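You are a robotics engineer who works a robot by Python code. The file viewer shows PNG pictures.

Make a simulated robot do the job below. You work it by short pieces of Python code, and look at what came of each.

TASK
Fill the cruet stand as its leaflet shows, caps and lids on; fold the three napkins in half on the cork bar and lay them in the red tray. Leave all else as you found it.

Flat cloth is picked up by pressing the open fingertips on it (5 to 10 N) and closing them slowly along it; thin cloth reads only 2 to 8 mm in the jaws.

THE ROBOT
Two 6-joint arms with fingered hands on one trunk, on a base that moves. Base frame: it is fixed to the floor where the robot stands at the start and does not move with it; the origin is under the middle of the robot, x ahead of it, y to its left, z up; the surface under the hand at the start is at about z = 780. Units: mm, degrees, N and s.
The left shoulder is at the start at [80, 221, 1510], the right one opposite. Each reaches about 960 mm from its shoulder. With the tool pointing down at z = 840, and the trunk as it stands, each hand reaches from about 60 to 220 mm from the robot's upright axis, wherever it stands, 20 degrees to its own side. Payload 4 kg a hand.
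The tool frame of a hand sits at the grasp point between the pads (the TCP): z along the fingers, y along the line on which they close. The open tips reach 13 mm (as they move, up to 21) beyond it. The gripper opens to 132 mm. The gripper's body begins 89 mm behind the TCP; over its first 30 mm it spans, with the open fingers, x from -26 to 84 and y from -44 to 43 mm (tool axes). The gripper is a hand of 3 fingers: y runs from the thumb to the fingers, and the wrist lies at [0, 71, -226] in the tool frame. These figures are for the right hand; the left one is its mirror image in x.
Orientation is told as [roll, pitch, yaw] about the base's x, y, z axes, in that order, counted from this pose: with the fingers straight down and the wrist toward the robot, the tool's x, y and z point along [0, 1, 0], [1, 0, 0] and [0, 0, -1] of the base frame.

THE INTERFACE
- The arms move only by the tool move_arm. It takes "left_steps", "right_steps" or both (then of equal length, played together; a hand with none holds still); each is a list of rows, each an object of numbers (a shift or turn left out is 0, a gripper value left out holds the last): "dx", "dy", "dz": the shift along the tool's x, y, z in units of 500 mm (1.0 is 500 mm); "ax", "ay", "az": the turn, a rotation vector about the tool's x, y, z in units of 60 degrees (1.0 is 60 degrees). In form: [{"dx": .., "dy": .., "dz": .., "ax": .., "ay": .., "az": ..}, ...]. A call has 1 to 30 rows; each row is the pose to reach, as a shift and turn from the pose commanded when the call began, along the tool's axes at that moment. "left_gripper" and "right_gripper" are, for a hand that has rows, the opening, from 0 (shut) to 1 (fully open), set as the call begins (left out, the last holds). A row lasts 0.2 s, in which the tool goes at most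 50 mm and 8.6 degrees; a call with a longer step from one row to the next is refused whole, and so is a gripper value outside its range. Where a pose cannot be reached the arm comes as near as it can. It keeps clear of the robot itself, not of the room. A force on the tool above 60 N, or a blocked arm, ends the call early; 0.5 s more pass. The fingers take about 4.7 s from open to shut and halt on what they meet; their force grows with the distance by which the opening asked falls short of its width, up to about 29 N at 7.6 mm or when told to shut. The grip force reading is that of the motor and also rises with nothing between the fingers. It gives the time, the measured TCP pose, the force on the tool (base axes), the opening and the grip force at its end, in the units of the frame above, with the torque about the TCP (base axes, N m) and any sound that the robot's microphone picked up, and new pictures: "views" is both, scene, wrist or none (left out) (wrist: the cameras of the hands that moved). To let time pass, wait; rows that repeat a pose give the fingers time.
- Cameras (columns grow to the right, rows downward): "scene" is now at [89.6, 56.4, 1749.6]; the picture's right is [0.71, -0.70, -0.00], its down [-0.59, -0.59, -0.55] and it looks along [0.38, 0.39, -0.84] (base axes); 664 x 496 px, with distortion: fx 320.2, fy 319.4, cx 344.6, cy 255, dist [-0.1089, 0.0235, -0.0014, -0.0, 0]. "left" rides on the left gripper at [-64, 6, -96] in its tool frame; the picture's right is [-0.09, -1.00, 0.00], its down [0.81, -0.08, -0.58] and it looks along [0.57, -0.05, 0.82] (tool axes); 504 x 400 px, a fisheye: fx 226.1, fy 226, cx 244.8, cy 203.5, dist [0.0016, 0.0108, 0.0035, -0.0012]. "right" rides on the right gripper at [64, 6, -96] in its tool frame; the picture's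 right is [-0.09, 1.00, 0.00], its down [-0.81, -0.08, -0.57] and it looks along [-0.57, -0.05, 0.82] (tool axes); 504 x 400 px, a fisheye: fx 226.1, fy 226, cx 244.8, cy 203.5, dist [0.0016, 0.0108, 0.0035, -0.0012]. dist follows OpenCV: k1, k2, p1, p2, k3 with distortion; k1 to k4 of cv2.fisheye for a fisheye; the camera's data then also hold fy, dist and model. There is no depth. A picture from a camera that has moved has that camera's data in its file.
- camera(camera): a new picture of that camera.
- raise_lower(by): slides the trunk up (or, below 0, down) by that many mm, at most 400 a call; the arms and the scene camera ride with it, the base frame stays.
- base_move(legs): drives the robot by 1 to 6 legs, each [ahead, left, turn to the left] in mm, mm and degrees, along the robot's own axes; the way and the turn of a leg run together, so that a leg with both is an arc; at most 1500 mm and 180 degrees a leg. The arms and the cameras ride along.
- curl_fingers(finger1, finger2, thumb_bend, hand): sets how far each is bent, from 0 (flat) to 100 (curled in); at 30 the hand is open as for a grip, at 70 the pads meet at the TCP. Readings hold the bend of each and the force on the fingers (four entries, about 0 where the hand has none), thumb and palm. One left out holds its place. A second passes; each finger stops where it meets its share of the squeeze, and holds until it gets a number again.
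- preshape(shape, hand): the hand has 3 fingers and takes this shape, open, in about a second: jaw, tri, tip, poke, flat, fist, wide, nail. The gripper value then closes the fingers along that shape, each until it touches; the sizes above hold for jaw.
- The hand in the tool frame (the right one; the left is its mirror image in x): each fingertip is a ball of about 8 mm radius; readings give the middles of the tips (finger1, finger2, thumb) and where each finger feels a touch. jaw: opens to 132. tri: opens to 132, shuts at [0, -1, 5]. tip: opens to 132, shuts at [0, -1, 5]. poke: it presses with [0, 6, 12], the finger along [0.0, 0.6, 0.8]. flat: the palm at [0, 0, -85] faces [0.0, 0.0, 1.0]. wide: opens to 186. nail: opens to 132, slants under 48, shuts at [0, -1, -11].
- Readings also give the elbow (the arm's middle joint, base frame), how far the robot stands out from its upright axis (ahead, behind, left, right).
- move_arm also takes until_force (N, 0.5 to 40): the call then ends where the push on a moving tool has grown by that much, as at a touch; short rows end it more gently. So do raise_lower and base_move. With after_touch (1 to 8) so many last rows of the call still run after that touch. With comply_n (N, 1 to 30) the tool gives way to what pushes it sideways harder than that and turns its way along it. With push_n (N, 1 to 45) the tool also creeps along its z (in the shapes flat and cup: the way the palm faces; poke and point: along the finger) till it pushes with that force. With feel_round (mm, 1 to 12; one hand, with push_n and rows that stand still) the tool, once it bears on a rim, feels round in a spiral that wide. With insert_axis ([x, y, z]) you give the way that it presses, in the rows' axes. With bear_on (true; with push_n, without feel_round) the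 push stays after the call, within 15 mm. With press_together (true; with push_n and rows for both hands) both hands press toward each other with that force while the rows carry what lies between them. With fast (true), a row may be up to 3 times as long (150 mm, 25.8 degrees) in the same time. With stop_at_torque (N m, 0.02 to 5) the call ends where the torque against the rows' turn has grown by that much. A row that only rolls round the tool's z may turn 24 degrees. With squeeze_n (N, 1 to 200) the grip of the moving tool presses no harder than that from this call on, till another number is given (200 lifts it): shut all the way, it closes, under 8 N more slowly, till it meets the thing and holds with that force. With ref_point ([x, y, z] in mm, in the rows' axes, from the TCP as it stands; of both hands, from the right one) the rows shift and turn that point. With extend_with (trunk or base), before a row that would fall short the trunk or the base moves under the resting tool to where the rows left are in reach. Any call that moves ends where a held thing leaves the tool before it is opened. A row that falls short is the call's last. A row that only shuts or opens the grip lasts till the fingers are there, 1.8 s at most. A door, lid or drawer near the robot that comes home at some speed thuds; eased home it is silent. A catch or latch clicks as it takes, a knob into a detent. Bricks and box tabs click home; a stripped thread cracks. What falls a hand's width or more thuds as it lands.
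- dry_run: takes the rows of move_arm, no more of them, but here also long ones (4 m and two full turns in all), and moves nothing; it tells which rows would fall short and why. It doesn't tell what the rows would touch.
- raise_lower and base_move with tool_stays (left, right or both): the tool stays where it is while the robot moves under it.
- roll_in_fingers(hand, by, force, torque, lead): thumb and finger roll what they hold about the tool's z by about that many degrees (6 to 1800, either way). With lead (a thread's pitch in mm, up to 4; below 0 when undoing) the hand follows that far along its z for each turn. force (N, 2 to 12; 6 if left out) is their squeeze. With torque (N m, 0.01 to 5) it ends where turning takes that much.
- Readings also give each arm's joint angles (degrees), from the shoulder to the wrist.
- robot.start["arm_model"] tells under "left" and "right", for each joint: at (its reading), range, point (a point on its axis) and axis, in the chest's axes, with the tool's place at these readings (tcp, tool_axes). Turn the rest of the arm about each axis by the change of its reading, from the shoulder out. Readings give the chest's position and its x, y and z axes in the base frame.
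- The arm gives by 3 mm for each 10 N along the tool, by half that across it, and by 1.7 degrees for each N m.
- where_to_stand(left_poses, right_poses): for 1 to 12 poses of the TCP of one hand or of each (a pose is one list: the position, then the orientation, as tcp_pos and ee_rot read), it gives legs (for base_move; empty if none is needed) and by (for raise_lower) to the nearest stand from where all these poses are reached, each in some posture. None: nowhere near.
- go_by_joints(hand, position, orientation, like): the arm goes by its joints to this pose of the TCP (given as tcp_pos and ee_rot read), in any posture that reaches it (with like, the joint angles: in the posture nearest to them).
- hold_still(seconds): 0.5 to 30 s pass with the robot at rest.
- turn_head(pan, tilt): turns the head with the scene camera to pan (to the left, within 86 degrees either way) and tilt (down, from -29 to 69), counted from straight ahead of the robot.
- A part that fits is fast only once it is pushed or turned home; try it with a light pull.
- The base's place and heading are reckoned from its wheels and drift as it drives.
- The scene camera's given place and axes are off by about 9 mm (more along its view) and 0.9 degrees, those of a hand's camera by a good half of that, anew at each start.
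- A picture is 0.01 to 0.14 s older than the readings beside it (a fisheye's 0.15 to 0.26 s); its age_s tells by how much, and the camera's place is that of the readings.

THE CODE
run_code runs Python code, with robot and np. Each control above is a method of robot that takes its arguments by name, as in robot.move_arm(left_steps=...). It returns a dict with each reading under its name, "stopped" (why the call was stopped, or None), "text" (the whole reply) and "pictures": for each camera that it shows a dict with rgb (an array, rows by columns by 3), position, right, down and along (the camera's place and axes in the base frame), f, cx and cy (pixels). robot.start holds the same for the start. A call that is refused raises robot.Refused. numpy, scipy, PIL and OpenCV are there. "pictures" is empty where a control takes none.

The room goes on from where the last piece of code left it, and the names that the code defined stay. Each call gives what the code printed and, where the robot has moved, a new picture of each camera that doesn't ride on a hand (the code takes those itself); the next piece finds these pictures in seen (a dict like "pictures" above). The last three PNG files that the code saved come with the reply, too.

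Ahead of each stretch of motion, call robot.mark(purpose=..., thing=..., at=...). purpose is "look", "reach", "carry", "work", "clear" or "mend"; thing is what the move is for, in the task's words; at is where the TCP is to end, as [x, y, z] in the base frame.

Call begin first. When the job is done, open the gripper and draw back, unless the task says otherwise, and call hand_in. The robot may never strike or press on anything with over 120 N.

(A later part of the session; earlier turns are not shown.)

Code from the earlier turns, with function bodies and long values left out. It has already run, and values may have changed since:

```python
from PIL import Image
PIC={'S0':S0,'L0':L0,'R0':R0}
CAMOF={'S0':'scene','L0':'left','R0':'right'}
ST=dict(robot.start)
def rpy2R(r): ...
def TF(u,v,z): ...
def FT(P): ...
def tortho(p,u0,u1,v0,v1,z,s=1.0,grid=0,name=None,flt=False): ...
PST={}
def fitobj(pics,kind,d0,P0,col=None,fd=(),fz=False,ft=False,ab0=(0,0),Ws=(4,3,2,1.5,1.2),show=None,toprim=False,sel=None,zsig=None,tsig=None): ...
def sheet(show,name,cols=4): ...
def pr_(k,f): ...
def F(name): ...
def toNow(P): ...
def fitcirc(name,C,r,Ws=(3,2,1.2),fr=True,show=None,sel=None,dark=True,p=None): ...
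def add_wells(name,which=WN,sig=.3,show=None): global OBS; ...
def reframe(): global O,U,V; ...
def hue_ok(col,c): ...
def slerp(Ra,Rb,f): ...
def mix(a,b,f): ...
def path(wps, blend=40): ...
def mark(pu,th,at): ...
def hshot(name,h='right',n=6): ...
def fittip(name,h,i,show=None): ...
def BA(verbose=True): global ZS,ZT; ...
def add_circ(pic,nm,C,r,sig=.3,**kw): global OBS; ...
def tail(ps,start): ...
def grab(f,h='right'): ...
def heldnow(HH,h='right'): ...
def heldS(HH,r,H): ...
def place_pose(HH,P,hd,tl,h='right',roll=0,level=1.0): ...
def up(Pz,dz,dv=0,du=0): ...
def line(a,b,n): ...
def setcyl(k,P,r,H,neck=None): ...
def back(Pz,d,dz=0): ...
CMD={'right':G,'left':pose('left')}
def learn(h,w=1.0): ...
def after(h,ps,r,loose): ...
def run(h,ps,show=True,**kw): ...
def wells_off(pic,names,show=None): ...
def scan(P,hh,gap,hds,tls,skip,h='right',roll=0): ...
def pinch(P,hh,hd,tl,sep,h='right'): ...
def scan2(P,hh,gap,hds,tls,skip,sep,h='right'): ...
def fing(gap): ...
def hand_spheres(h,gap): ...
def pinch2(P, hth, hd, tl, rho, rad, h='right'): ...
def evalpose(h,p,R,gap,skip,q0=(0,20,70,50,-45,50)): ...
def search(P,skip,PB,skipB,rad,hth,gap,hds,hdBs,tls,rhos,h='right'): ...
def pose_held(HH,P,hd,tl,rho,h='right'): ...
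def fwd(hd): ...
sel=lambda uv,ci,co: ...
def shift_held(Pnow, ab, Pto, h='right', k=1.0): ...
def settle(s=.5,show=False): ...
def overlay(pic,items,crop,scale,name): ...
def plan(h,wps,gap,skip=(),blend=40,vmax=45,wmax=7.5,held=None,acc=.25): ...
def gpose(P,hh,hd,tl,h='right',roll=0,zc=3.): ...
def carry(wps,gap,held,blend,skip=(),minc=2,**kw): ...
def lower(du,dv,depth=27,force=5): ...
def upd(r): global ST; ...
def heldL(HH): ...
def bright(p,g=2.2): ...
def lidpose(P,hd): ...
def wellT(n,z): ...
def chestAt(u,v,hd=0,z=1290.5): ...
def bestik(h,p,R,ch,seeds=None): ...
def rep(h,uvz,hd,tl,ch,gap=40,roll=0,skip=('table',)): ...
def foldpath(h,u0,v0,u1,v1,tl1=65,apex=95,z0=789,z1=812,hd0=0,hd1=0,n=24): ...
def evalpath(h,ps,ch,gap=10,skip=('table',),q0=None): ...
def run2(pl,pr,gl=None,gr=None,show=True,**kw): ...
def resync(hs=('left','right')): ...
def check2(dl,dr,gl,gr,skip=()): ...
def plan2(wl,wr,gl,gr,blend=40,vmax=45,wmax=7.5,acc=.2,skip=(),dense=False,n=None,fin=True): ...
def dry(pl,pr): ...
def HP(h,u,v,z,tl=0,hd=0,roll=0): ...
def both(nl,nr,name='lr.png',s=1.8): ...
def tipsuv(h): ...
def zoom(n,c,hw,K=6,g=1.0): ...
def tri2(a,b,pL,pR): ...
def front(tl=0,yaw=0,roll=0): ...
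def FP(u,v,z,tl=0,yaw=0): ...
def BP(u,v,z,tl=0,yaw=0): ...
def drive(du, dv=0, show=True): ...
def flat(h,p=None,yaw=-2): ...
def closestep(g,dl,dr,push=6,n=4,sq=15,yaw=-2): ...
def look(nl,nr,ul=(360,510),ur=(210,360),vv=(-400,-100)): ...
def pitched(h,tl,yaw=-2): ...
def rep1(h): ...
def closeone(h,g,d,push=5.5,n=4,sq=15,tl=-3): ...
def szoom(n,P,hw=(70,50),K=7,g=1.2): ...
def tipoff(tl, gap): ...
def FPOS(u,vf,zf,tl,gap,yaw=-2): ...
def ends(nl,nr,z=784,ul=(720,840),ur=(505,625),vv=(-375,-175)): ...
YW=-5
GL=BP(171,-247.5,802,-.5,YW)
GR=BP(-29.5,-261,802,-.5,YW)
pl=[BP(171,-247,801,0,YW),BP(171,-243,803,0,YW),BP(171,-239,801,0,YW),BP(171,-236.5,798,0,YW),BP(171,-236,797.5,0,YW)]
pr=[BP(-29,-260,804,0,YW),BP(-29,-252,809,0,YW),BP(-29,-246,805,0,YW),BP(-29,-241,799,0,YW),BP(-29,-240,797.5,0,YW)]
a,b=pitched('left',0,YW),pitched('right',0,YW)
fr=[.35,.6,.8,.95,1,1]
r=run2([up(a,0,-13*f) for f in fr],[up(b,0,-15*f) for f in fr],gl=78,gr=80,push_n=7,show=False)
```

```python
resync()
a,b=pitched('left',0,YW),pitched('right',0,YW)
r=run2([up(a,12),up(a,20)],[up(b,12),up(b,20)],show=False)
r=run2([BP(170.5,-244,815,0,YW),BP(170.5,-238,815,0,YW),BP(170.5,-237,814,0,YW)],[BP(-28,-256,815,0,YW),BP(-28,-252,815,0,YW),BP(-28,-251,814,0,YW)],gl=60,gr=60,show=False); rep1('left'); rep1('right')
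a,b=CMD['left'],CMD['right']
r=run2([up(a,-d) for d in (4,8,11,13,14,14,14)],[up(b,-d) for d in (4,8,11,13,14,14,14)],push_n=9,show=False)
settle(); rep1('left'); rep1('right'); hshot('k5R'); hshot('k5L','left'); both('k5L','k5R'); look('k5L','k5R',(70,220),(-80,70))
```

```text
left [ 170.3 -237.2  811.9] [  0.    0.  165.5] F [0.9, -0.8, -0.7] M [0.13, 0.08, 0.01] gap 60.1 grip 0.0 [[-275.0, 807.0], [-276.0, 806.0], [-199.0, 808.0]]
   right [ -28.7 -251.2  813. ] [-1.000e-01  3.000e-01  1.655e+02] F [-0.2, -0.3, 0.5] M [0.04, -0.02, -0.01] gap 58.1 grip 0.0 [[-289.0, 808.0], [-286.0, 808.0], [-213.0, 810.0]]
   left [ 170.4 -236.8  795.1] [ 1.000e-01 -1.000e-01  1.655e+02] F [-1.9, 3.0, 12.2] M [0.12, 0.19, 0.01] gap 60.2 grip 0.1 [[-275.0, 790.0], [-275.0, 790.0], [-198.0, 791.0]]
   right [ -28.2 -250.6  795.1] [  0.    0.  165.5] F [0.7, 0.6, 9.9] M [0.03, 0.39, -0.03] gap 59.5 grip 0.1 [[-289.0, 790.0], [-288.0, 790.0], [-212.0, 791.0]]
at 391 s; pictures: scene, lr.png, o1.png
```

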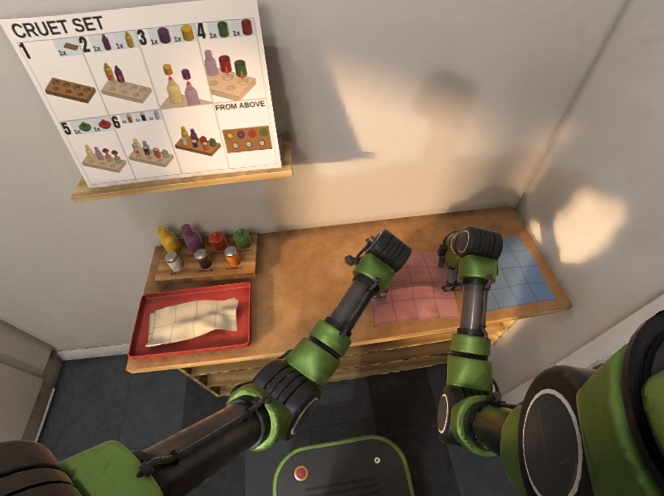

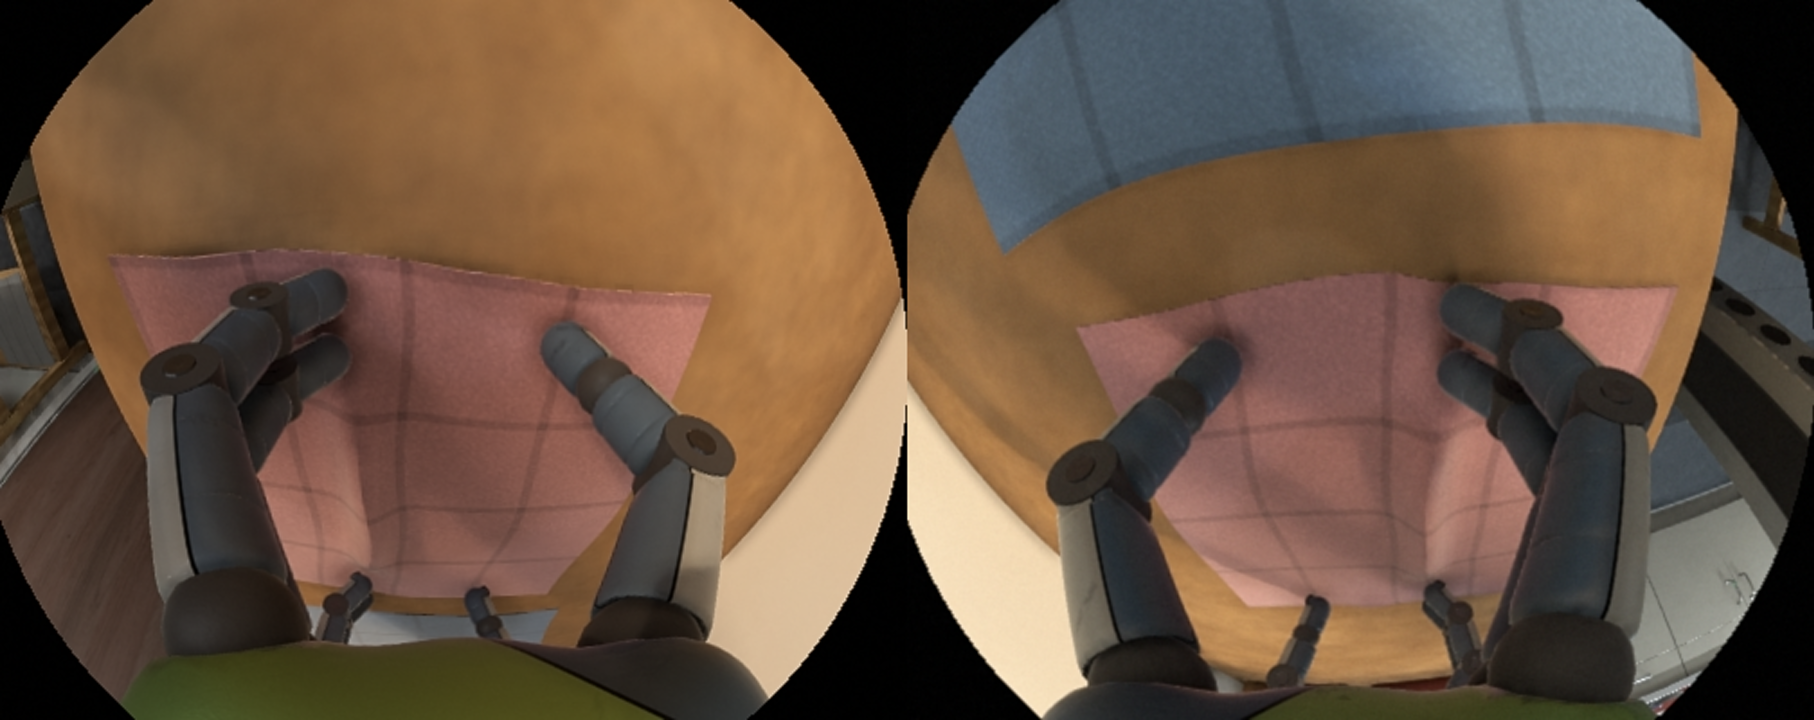

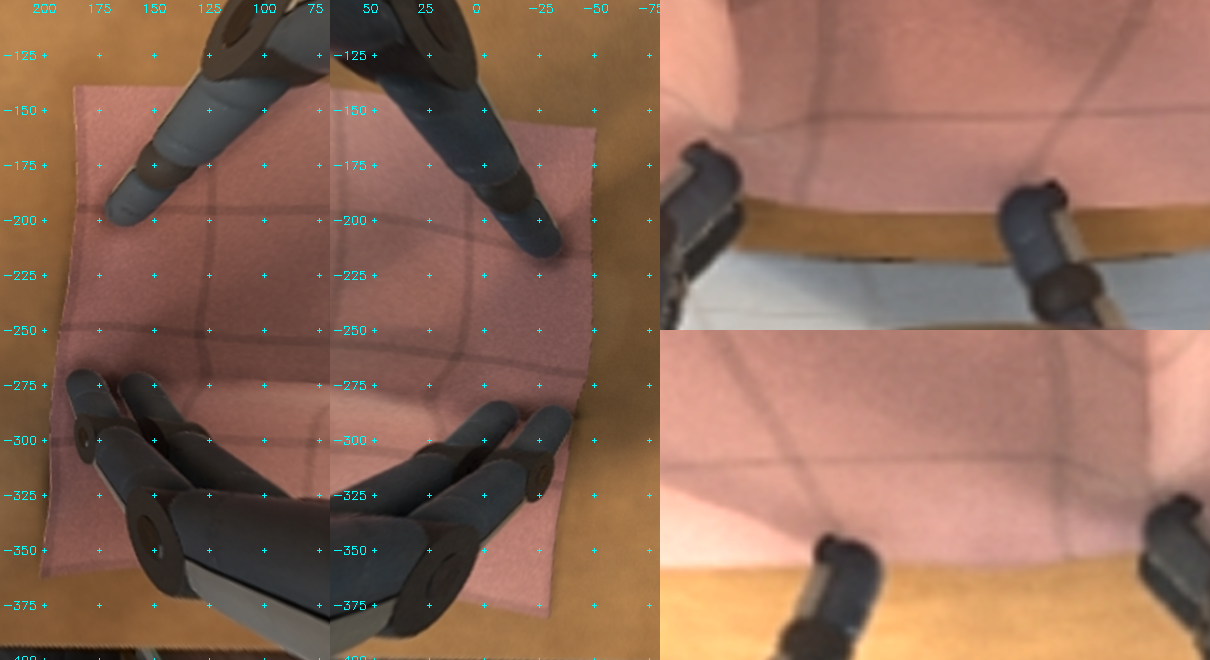

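```python
a,b=pitched('left',0,YW),pitched('right',-.6,YW)
fr=[.2,.36,.52,.68,.82,.93,1,1,1]
r=run2([up(a,0,14*f) for f in fr],[up(b,0,14*f) for f in fr],gl=32,gr=32,push_n=9,squeeze_n=7,show=False); print(ST['clock'],r['stopped'])
settle(); rep1('left'); rep1('right'); hshot('k6R'); hshot('k6L','left'); both('k6L','k6R'); look('k6L','k6R',(70,220),(-80,70))
```

```text
393.3 None
   left [ 169.9 -224.2  795. ] [  0.3  -0.4 165.5] F [-3.9, 0.3, 6.9] M [0.01, 0.22, -0.03] gap 31.9 grip 0.8 [[-245.0, 790.0], [-253.0, 790.0], [-203.0, 791.0]]
   right [ -28.  -237.8  794.1] [ 1.000e-01 -7.000e-01  1.654e+02] F [-4.2, 1.8, 9.5] M [0.0, 0.12, -0.04] gap 30.5 grip 1.0 [[-265.0, 789.0], [-259.0, 791.0], [-219.0, 791.0]]
at 394 s; pictures: scene, lr.png, o1.png
```

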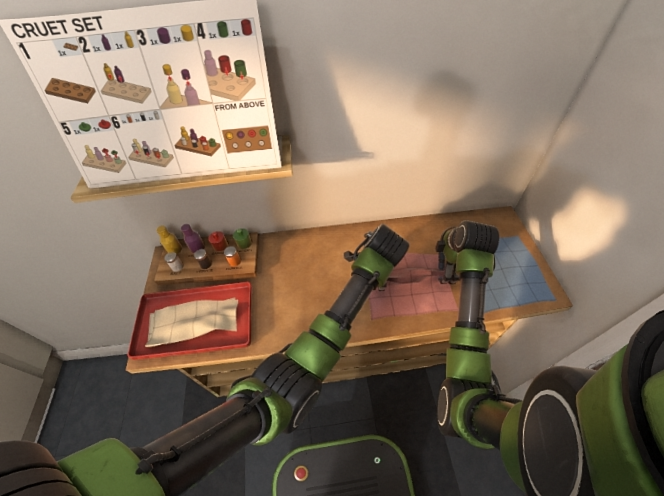

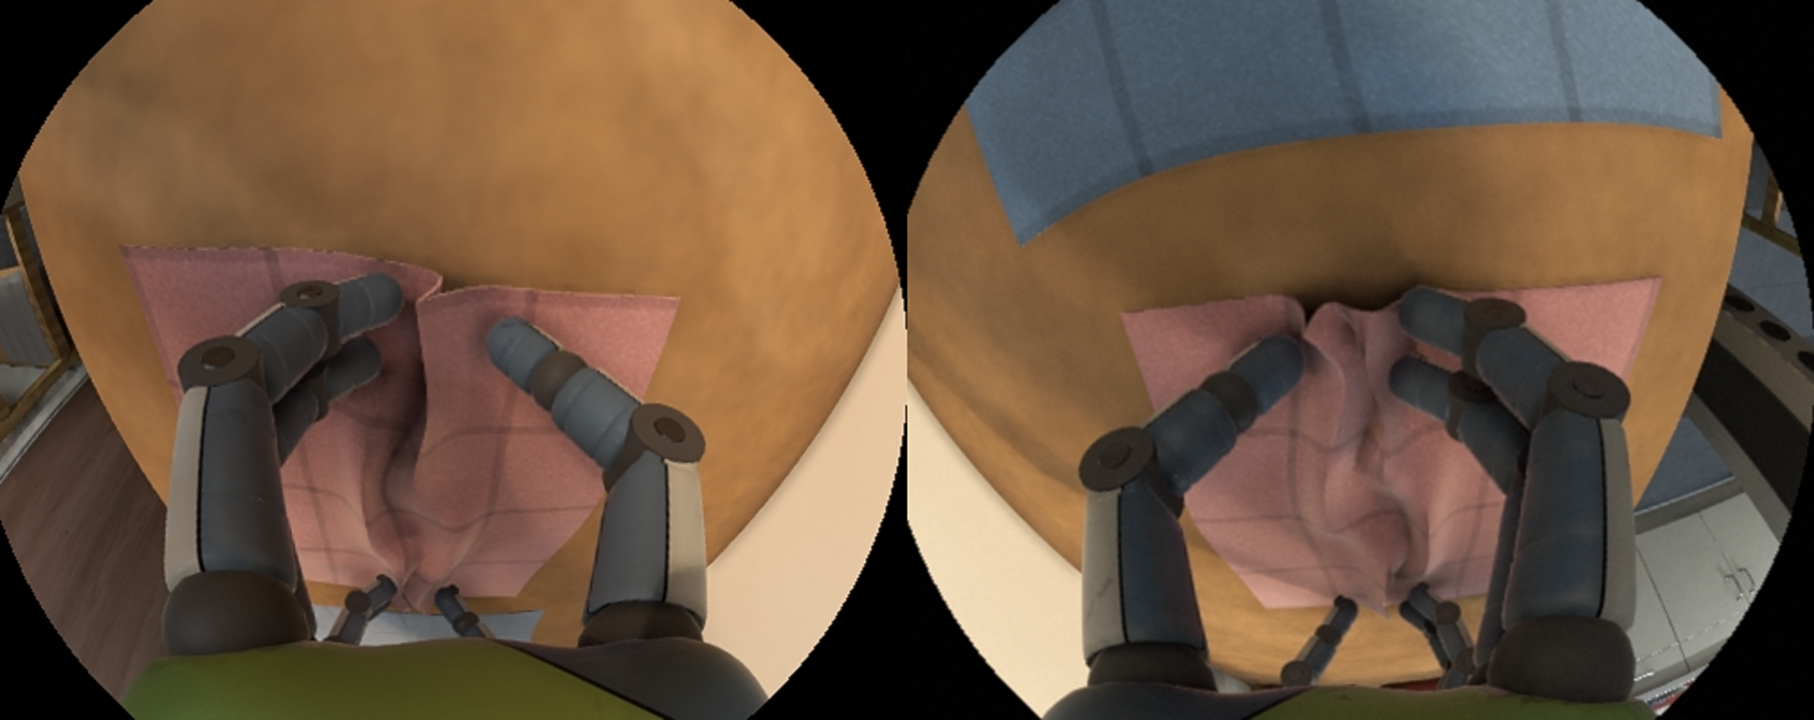

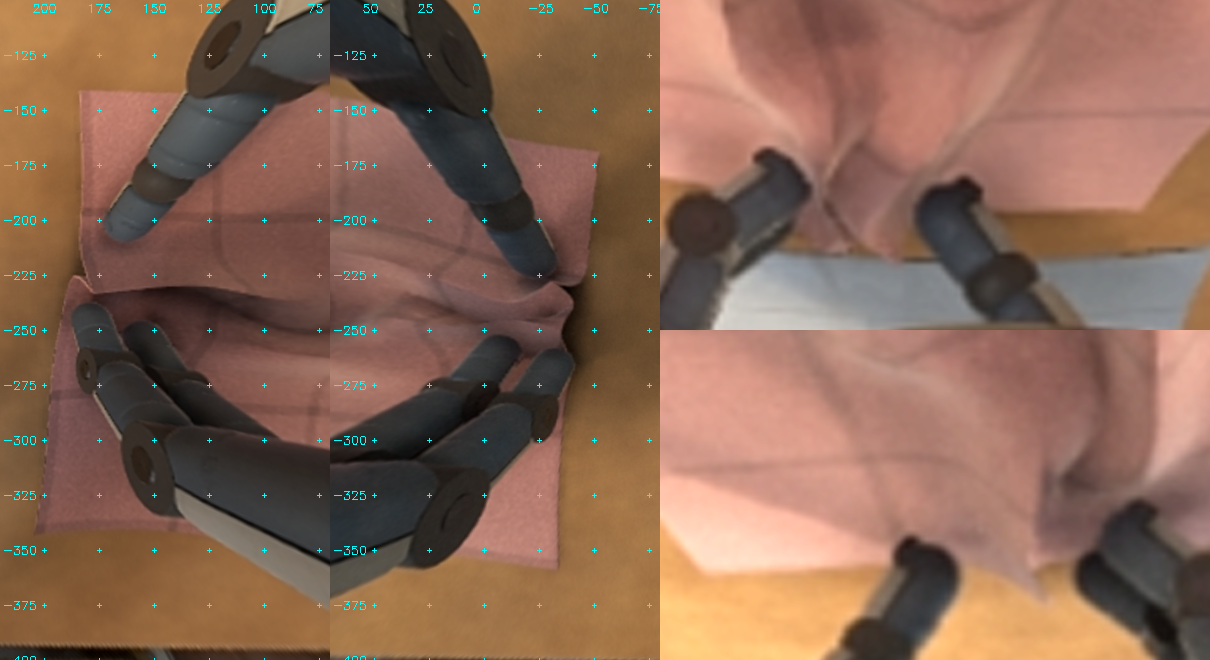

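```python
hshot('m0L','left');hshot('m0R','right')
both('m0L','m0R')
look('m0L','m0R',(70,220),(-80,70))
```

```text
at 394 s; pictures: lr.png, o1.png
```

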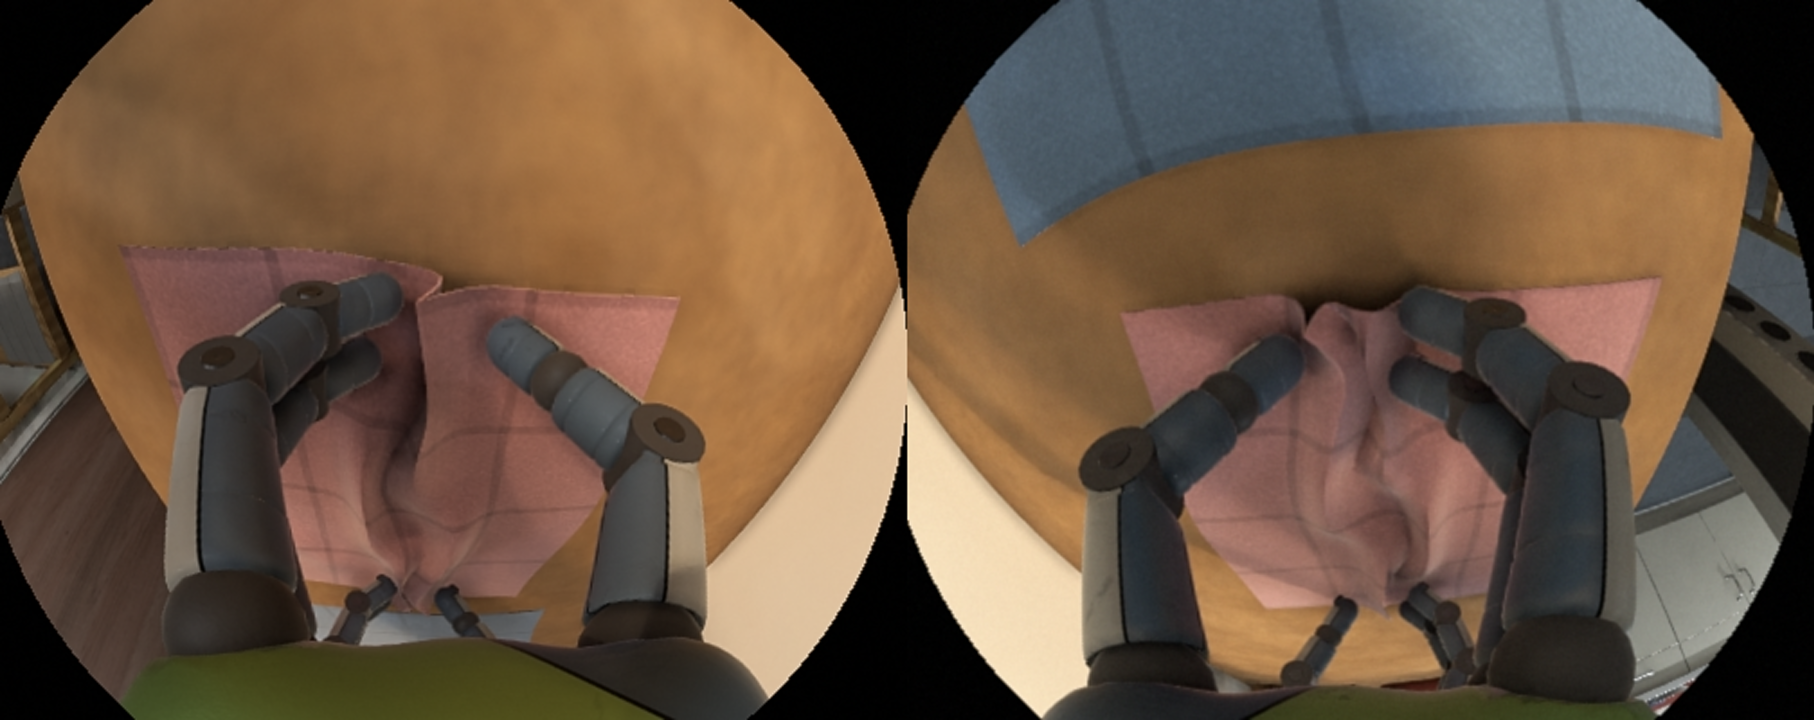

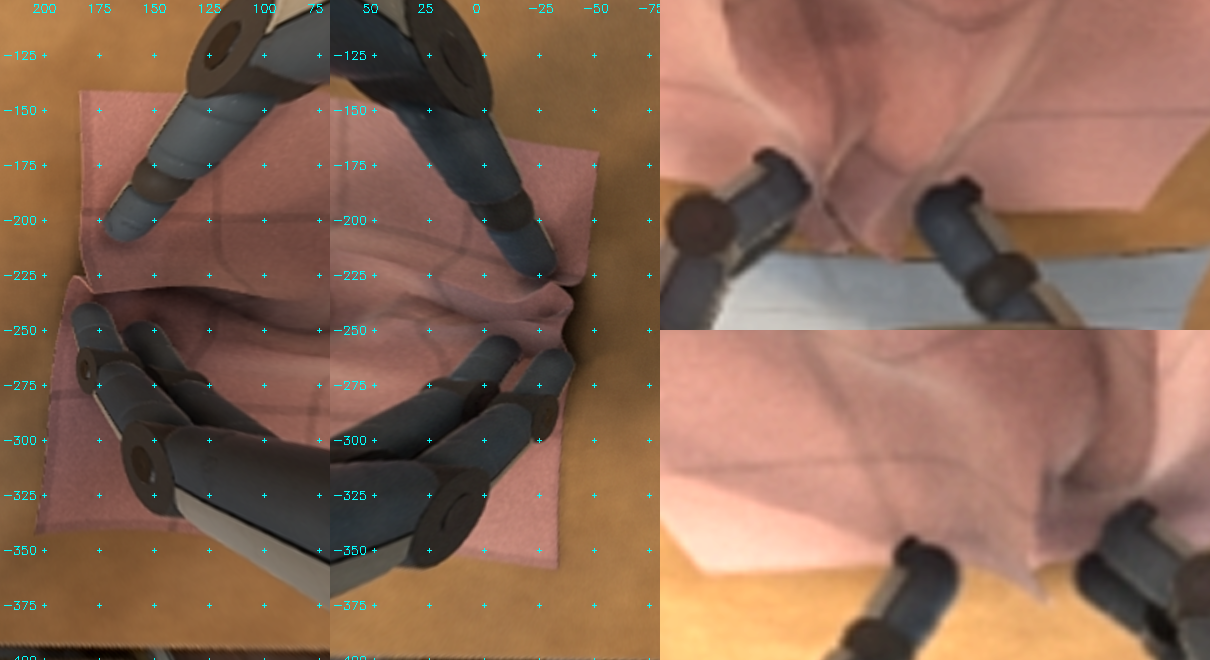

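```python
a=zoom('m0R',(250,200),(70,55),7,1.5); b=zoom('m0L',(232,325),(35,27.5),14,1.4)
print(a.shape,b.shape)
Image.fromarray(np.hstack([a,b[:a.shape[0]]])).save('z1.png')
a=zoom('m0L',(245,190),(70,55),7,1.5); b=zoom('m0R',(268,325),(35,27.5),14,1.4)
Image.fromarray(np.hstack([a,b[:a.shape[0]]])).save('z2.png')
rep1('left');rep1('right'); print(tipsuv('left'),tipsuv('right'))
```

```text
(770, 980, 3) (770, 980, 3)
   left [ 169.9 -224.2  795. ] [  0.3  -0.4 165.5] F [-3.9, 0.3, 6.9] M [0.01, 0.22, -0.03] gap 31.9 grip 0.8 [[-245.0, 790.0], [-253.0, 790.0], [-203.0, 791.0]]
   right [ -28.  -237.8  794.1] [ 1.000e-01 -7.000e-01  1.654e+02] F [-4.2, 1.8, 9.5] M [0.0, 0.12, -0.04] gap 30.5 grip 1.0 [[-265.0, 789.0], [-259.0, 791.0], [-219.0, 791.0]]
[[ 184.  -245.4  790.1]
 [ 159.6 -253.   790.1]
 [ 168.1 -202.6  791.2]] [[ -37.9 -265.1  789.2]
 [ -14.1 -259.   790.6]
 [ -29.4 -218.8  790.7]]
at 394 s; pictures: z1.png, z2.png
```

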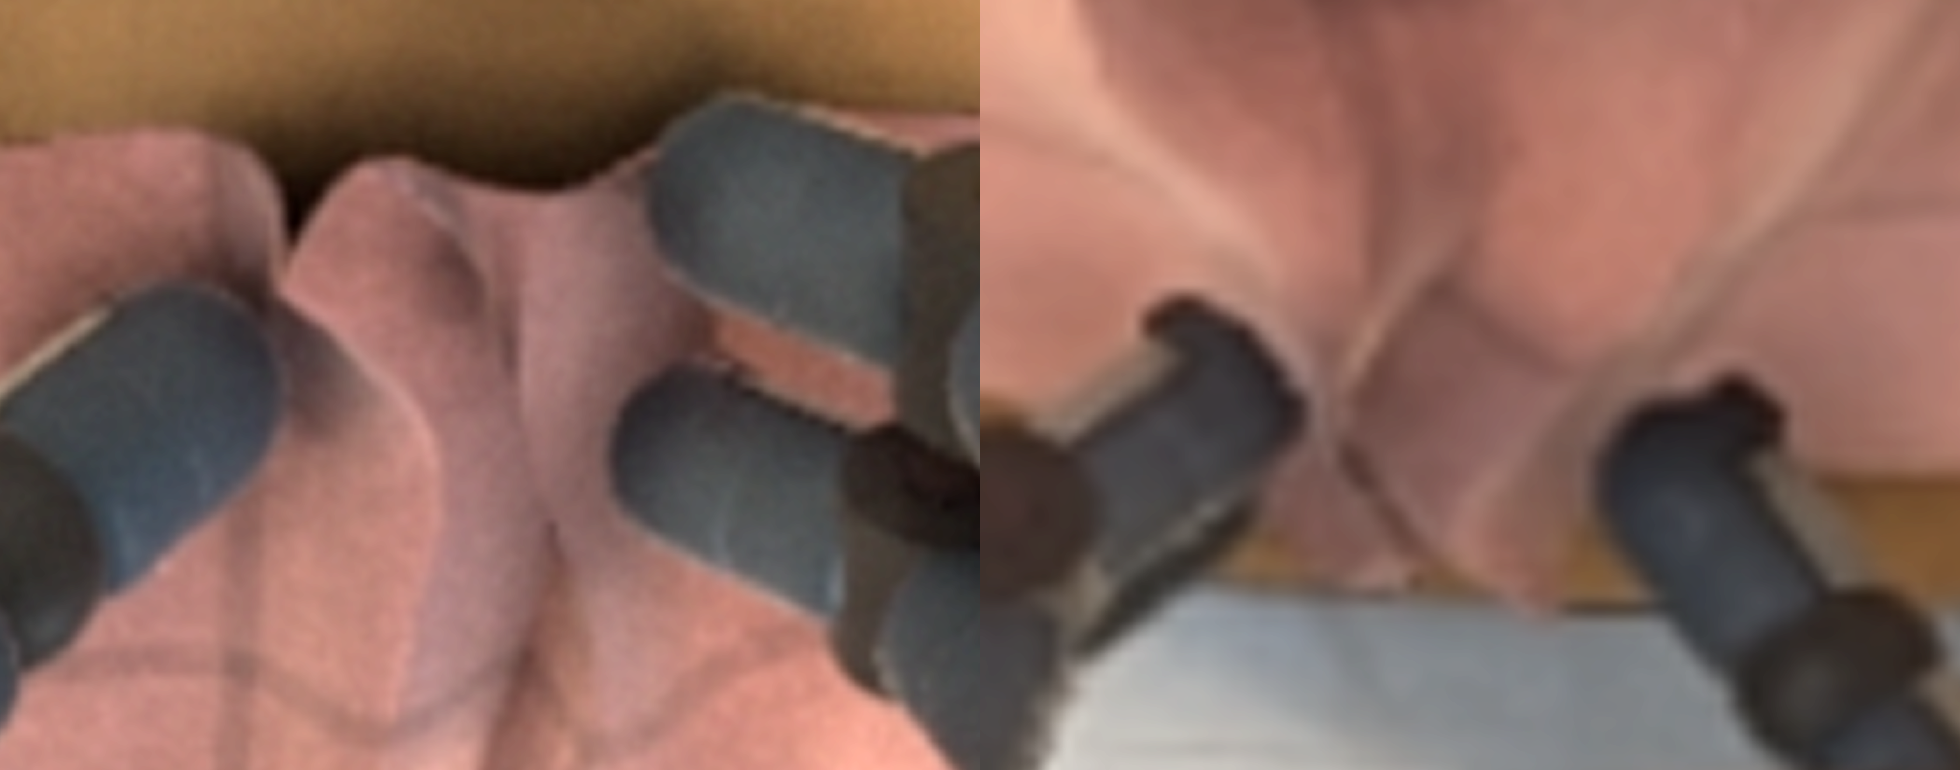

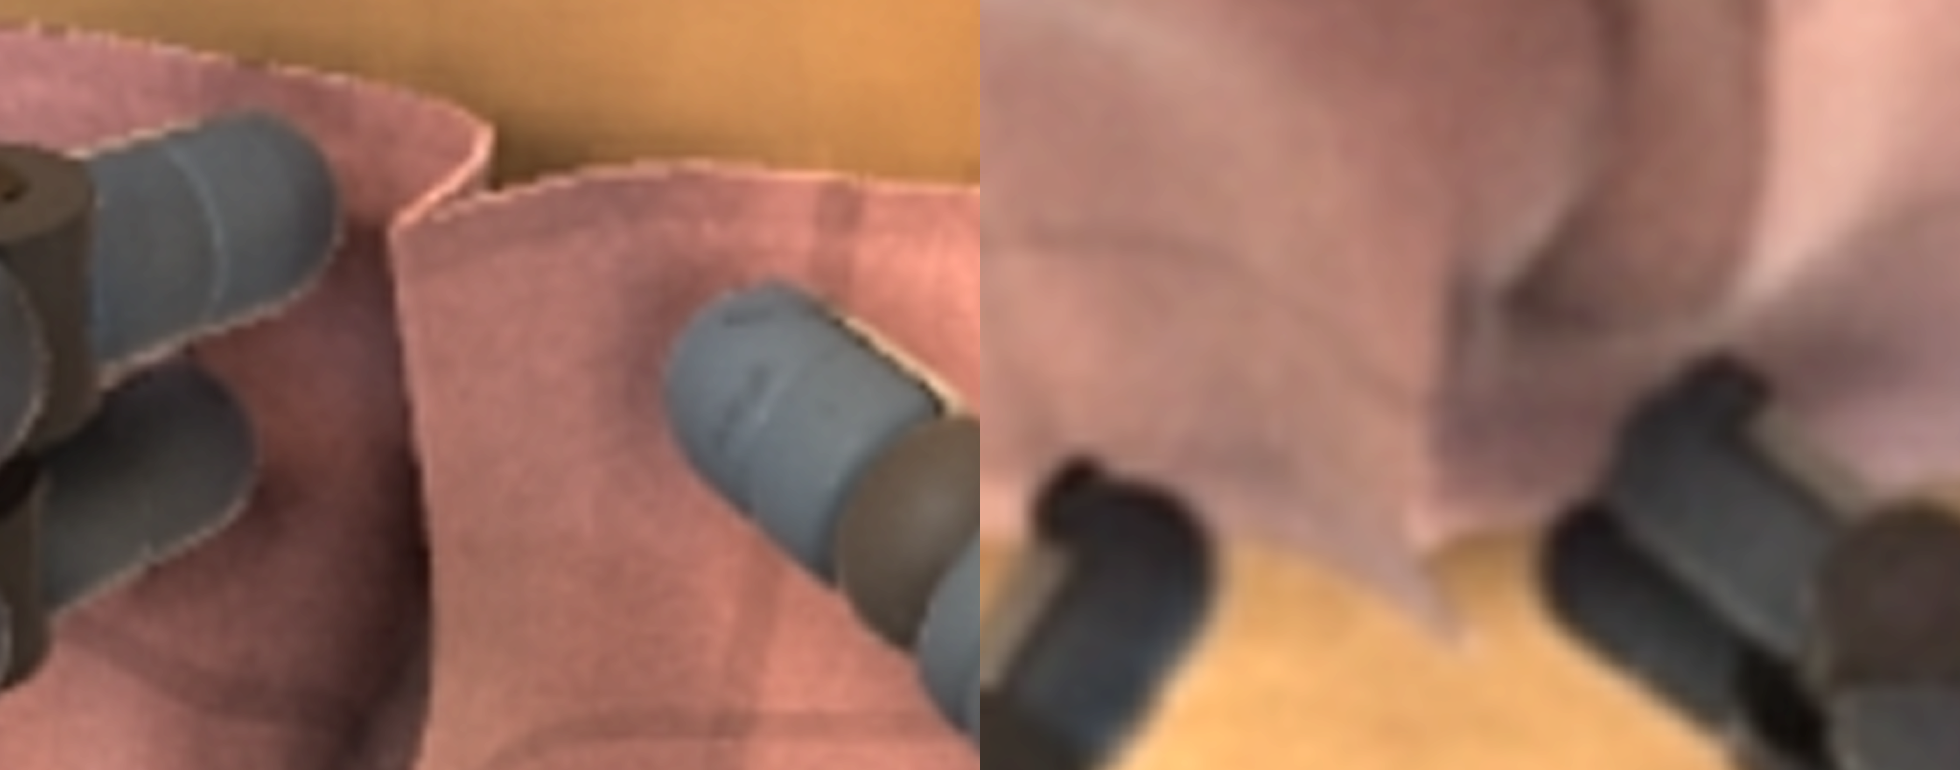

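```python
names=[n for n in PIC if n in PST]
for n in names[-60:]:
    s=PST[n]; h=CAMOF[n]
    print(n,h,s.get('time',s.get('clock')),FT(np.array(s[h+'_tcp_pos'])) if h+'_tcp_pos' in s else None,s.get(h+'_finger_gap'),s.get(h+'_wrist_force'))
print(list(ST.keys()))
```

```text
n6L left 294.2 [ 456.8 -220.5  795.5] 18.2 [-3.1, 0.6, 5.4]
n7R right 300.1 [ 262.5 -217.9  794. ] 11.2 [-1.0, -0.4, 1.9]
n7L left 300.1 [ 457.1 -219.6  795.4] 18.6 [-0.3, -0.5, -1.0]
n8R right 302.1 [ 261.7 -200.8  800.2] 47.5 [-0.1, -0.6, -0.4]
n8L left 302.1 [ 456.9 -219.3  795.3] 18.8 [-0.3, -0.4, -1.1]
n9R right 307.2 [ 261.9 -215.3  796.2] 19.0 [-3.7, -0.2, 6.4]
n9L left 307.2 [ 457.  -219.6  795.8] 17.9 [0.7, 0.0, -1.1]
n10R right 309.6 [ 262.4 -199.5  794.7] 48.2 [-0.6, 1.1, 8.3]
n11R right 312.2 [ 261.9 -210.2  795.3] 18.3 [-0.9, -0.7, 3.6]
n11L left 312.2 [ 456.9 -219.1  795.6] 17.9 [0.7, -0.4, -0.8]
n12R right 314.7 [ 262.  -197.4  810.6] 49.8 [-0.2, -0.4, 0.6]
n12L left 314.7 [ 456.9 -218.9  795.5] 17.9 [0.8, -0.4, -0.6]
n13R right 319.5 [ 261.9 -209.9  794.2] 15.5 [2.3, -1.3, 7.6]
n13L left 319.5 [ 457.  -219.1  795.6] 17.9 [0.4, -0.6, -0.7]
n14R right 322.1 [ 262.1 -211.7  792.8] 10.6 [-0.5, -0.8, 5.2]
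n14L left 322.1 [ 457.2 -219.8  795.3] 0.0 [-0.1, -0.7, 5.5]
n15R right 325.6 [ 261.9 -217.1  874.7] 6.9 [0.3, 0.0, -0.1]
n15L left 325.6 [ 457.6 -219.1  889.1] 0.0 [0.9, -1.0, -1.3]
n16R right 329.5 [ 261.9 -320.8  806.2] 7.0 [0.2, -0.6, -0.6]
n16L left 329.5 [ 457.4 -334.4  805.2] 0.0 [1.8, -2.3, -1.0]
n17R right 332.4 [ 262.4 -342.7  841.8] 27.4 [-0.1, -0.8, -1.6]
n17L left 332.4 [ 458.3 -358.6  843.8] 25.3 [1.8, -3.0, -1.3]
n18R right 335.4 [ 263.7 -310.   806.2] 36.3 [-4.1, -0.5, 5.9]
n18L left 335.4 [ 456.3 -313.6  807.5] 36.8 [1.3, -2.3, -1.7]
n19R right 338.2 [ 264.1 -307.1  795.8] 24.4 [1.4, -0.1, 3.6]
n19L left 338.2 [ 456.2 -313.5  797.4] 22.5 [1.3, -0.6, -1.3]
n20R right 340.7 [ 264.  -300.9  796.7] 0.0 [-4.1, 0.8, 9.5]
n20L left 340.7 [ 456.1 -320.4  798.3] 0.0 [1.0, -0.4, -0.9]
n21R right 343.5 [ 262.  -274.2  844.6] 0.0 [0.0, 0.0, -0.2]
n21L left 343.5 [ 456.2 -285.   859.7] 0.0 [0.7, -2.0, -1.3]
n22R right 346.9 [ 262.6 -249.5  947.8] 0.0 [0.0, -1.2, -0.1]
n22L left 346.9 [ 456.9 -250.2  949.5] 0.0 [1.1, -2.1, -1.5]
n23R right 350.1 [ 577.6 -251.   948.4] 0.0 [-0.6, -0.3, 0.2]
n23L left 350.1 [ 772.3 -250.7  949.5] 0.0 [1.1, -1.3, -1.0]
n24R right 352.9 [ 569.5 -243.2  868.2] 0.0 [0.9, -1.0, -0.2]
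n24L left 352.9 [ 763.8 -250.2  880.4] 0.0 [1.2, -1.7, -0.6]
n25R right 356.0 [ 568.8 -310.8  817.8] 0.0 [-0.1, -0.9, -0.5]
n25L left 356.0 [ 763.4 -315.8  820.8] 0.0 [2.0, -2.9, -1.1]
n26R right 358.9 [ 576.  -229.4  870.6] 0.0 [-4.1, 11.5, -2.2]
n26L left 358.9 [ 762.2 -320.6  830. ] 0.0 [4.9, -14.1, 0.5]
n27R right 361.8 [ 570.4 -301.3  818.6] 0.0 [0.0, -0.6, 0.2]
n27L left 361.8 [ 764.8 -324.3  826.6] 0.0 [2.0, -2.9, -1.6]
n28R right 365.1 [ 569.4 -314.7  884.8] 20.4 [0.0, -1.3, 0.2]
n28L left 365.1 [ 764.6 -319.7  884.6] 21.6 [0.8, -2.3, -1.7]
k0R right 368.9 [ -15.1 -311.9  884.9] 20.4 [0.7, -0.7, -0.2]
k0L left 368.9 [ 180.1 -317.3  884.4] 21.6 [1.6, -2.0, -1.6]
k1R right 374.5 [ -31.  -259.   794.5] 21.1 [0.6, 0.2, 0.4]
k1L left 374.5 [ 170.2 -243.2  795.9] 23.0 [1.3, -0.4, 0.4]
k2R right 381.2 [ -28.2 -260.8  794.8] 48.2 [-1.3, 1.0, 9.5]
k2L left 381.2 [ 170.4 -247.2  795.1] 48.2 [-0.5, 0.6, 10.7]
k3R right 384.1 [ -28.8 -245.7  795. ] 53.5 [-1.7, 1.9, 7.8]
k3L left 384.1 [ 171.2 -239.9  795.2] 53.3 [-0.5, -0.2, 9.1]
k4R right 386.1 [ -28.2 -261.1  794.2] 72.0 [-1.3, 0.7, 7.3]
k4L left 386.1 [ 171.3 -252.4  794.8] 73.9 [0.4, 0.9, 9.6]
k5R right 390.9 [ -28.2 -250.6  795.1] 59.5 [0.7, 0.6, 9.9]
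k5L left 390.9 [ 170.4 -236.8  795.1] 60.2 [-1.9, 3.0, 12.2]
k6R right 393.9 [ -28.  -237.8  794.1] 30.5 [-4.2, 1.8, 9.5]
k6L left 393.9 [ 169.9 -224.2  795. ] 31.9 [-3.9, 0.3, 6.9]
m0L left 393.9 [ 169.9 -224.2  795. ] 31.9 [-3.9, 0.3, 6.9]
m0R right 393.9 [ -28.  -237.8  794.1] 30.5 [-4.2, 1.8, 9.5]
['stopped', 'text', 'clock', 'left_tcp_pos', 'left_ee_rot', 'left_wrist_force', 'left_moment', 'left_finger_gap', 'left_grasp_force', 'left_shape', 'left_bend', 'left_finger forces', 'left_fingertips', 'left_joint angles', 'left_elbow', 'right_tcp_pos', 'right_ee_rot', 'right_wrist_force', 'right_moment', 'right_finger_gap', 'right_grasp_force', 'right_shape', 'right_bend', 'right_finger forces', 'right_fingertips', 'right_joint angles', 'right_elbow', 'trunk travel left (down, up)', 'robot x, y, heading', 'stands out', 'chest position', 'chest axes', 'head pan, tilt', 'pictures', 'arm_model', "left joints allow a turn about the tool's z of", "right joints allow a turn about the tool's z of", 'left_mean force', 'right_mean force', 'stopped in row 7 (right hand)', 'stopped in row 8 (right hand)', 'stopped in row 10 (right hand)', 'stopped in row 9 (right hand)', 'stopped in row 2 (left hand)', 'stopped in row 4 (left hand)', 'stopped in row 4 (right hand)', 'right hand out of reach, approached as far as the arm can', 'stopped in row 5 (right hand)']
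at 394 s; pictures: none, as the robot has not moved
```

```python
rowsL=[];rowsR=[]
def tipsof(n):
    s=PST[n];h=CAMOF[n]; R=rpy2R(s[h+'_ee_rot']) if 'rpy2R' in globals() else None
    return np.array([FT(np.array(s[h+'_tcp_pos'])+R@np.array(x)) for x in s[h+'_fingertips']])
for k in ['k1','k2','k3','k4','k5','k6']:
    a=tortho(F(k+'L'),130,215,-400,-110,780.5,3,25); b=tortho(F(k+'R'),-75,10,-400,-110,780.5,3,25)
    rowsL.append(a);rowsR.append(b); print(k,tipsof(k+'L')[:,1],tipsof(k+'R')[:,1])
Image.fromarray(np.clip(np.hstack(rowsL)*1.3,0,255).astype(np.uint8)).save('z1.png');Image.fromarray(np.clip(np.hstack(rowsR)*1.3,0,255).astype(np.uint8)).save('z2.png')
```

```text
k1 [-260.  -261.6 -220.6] [-274.4 -272.1 -241.3]
k2 [-280.7 -280.1 -215.5] [-294.7 -294.2 -229.9]
k3 [-272.9 -275.2 -205. ] [-281.4 -279.5 -210. ]
k4 [-290.4 -299.5 -203.4] [-305.6 -304.1 -215.3]
k5 [-274.9 -275.  -198.2] [-288.8 -287.7 -212.1]
k6 [-245.4 -253.  -202.6] [-265.1 -259.  -218.8]
at 394 s; pictures: z1.png, z2.png
```

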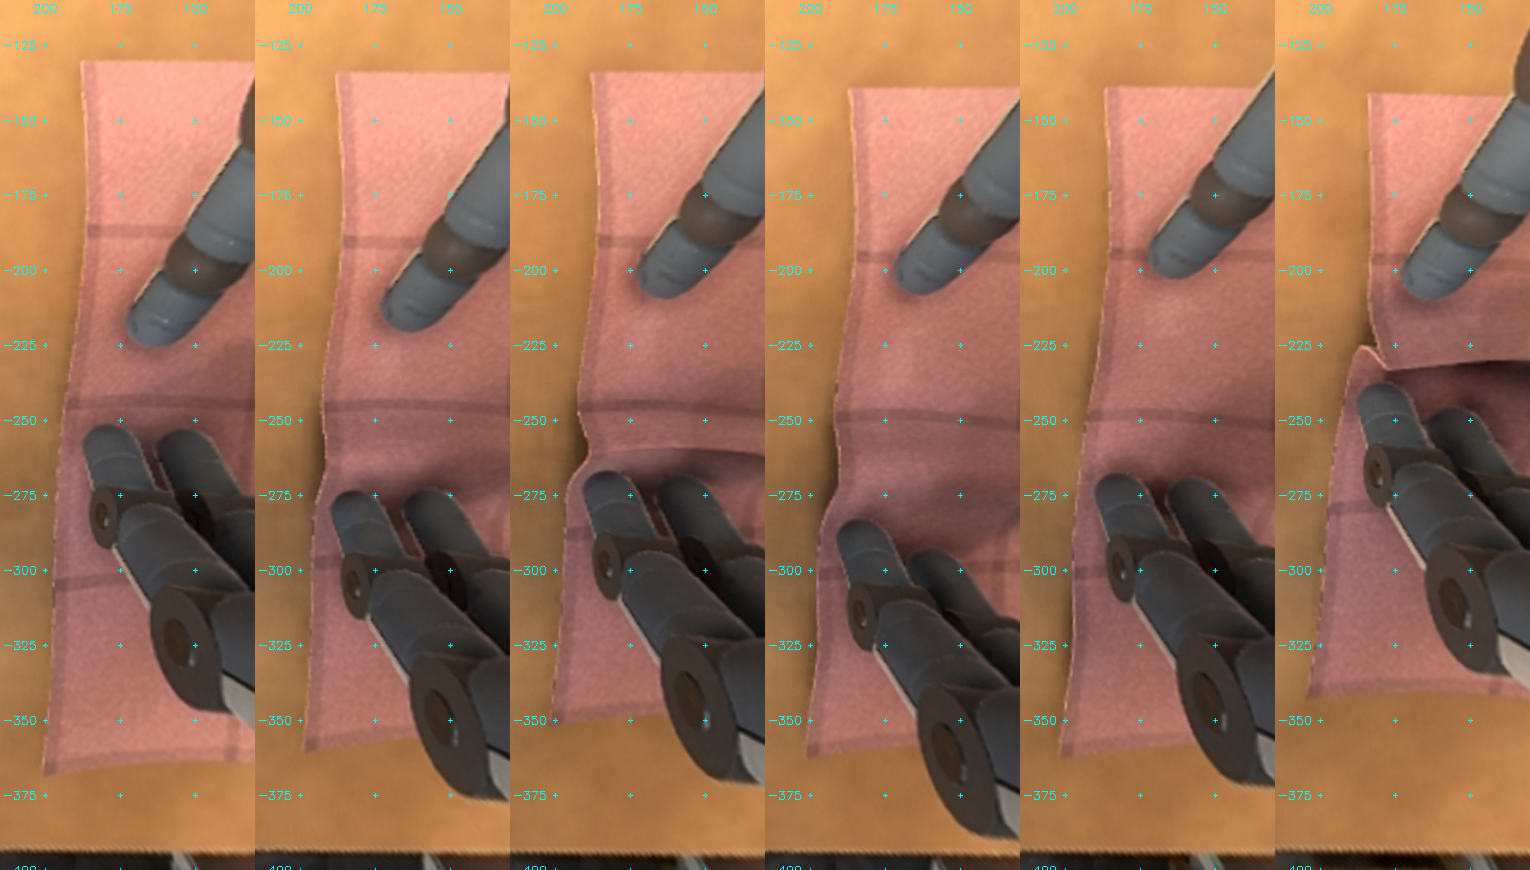

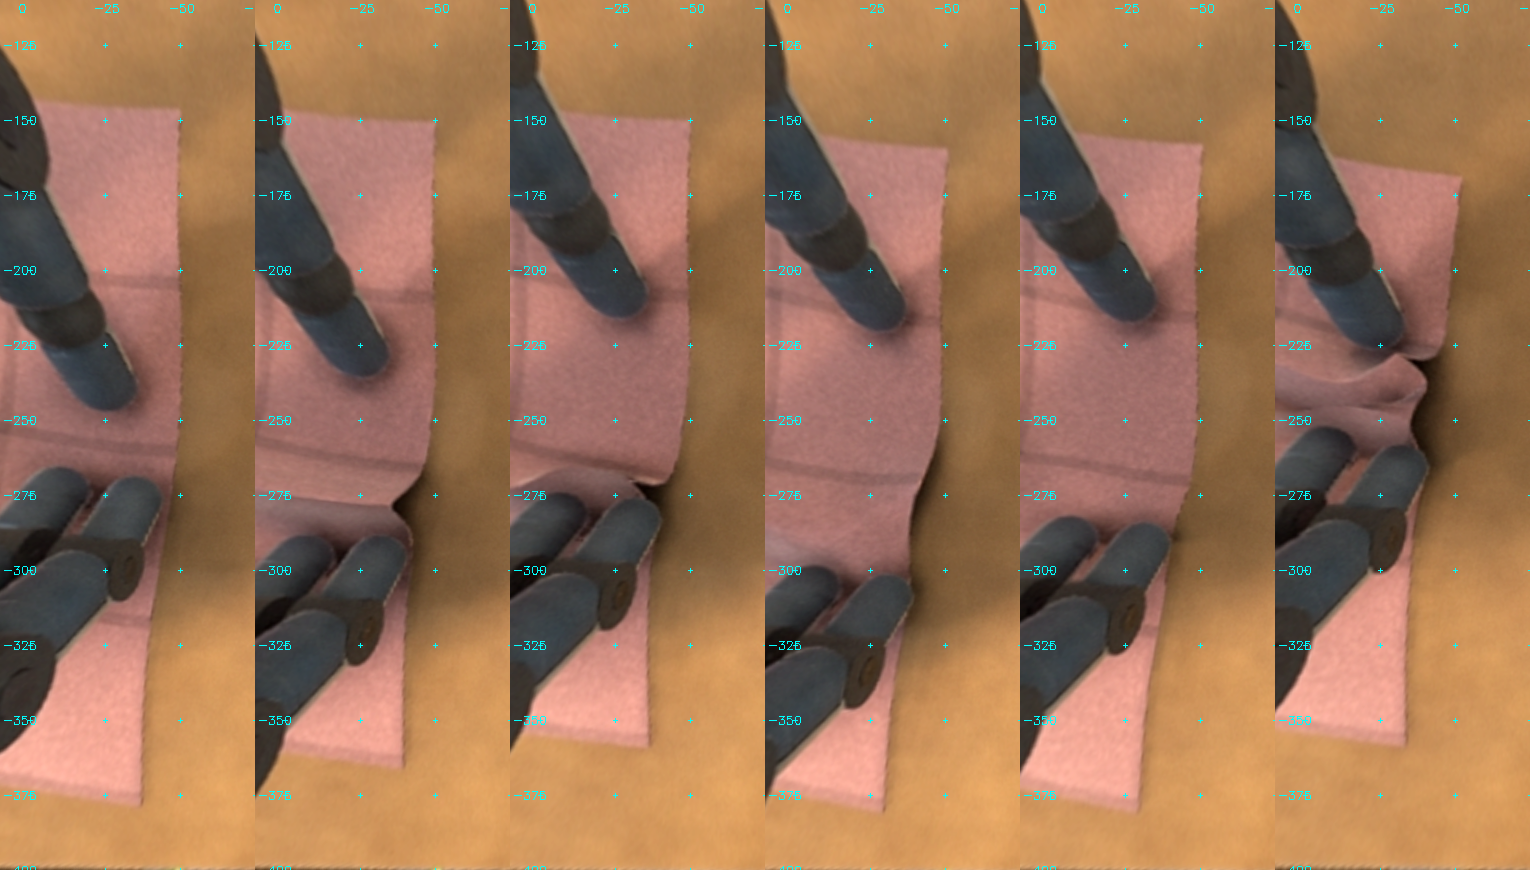

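```python
mark('mend','pink napkin',TF(170,-232,795))
n=4
pl=[up(CMD['left'],0,-8*(k+1)/n) for k in range(n)]; pr=[up(CMD['right'],0,-10*(k+1)/n) for k in range(n)]
r=run2(pl,pr,gl=48,gr=51,push_n=8,squeeze_n=7,show=False); print(r['stopped'])
rep1('left');rep1('right')
hshot('m1L','left');hshot('m1R','right'); both('m1L','m1R'); look('m1L','m1R',(70,220),(-80,70))
```

```text
None
   left [ 170.1 -232.   794.6] [ 1.000e-01 -3.000e-01  1.651e+02] F [-2.3, 1.4, 6.7] M [0.11, 0.47, -0.03] gap 42.1 grip 3.3 [[-260.0, 790.0], [-261.0, 790.0], [-204.0, 792.0]]
   right [ -28.6 -245.5  794.1] [  0.    0.  165.4] F [2.8, -0.2, 6.6] M [0.01, -0.07, -0.01] gap 47.3 grip 3.5 [[-275.0, 790.0], [-272.0, 790.0], [-212.0, 791.0]]
at 396 s; pictures: scene, lr.png, o1.png
```

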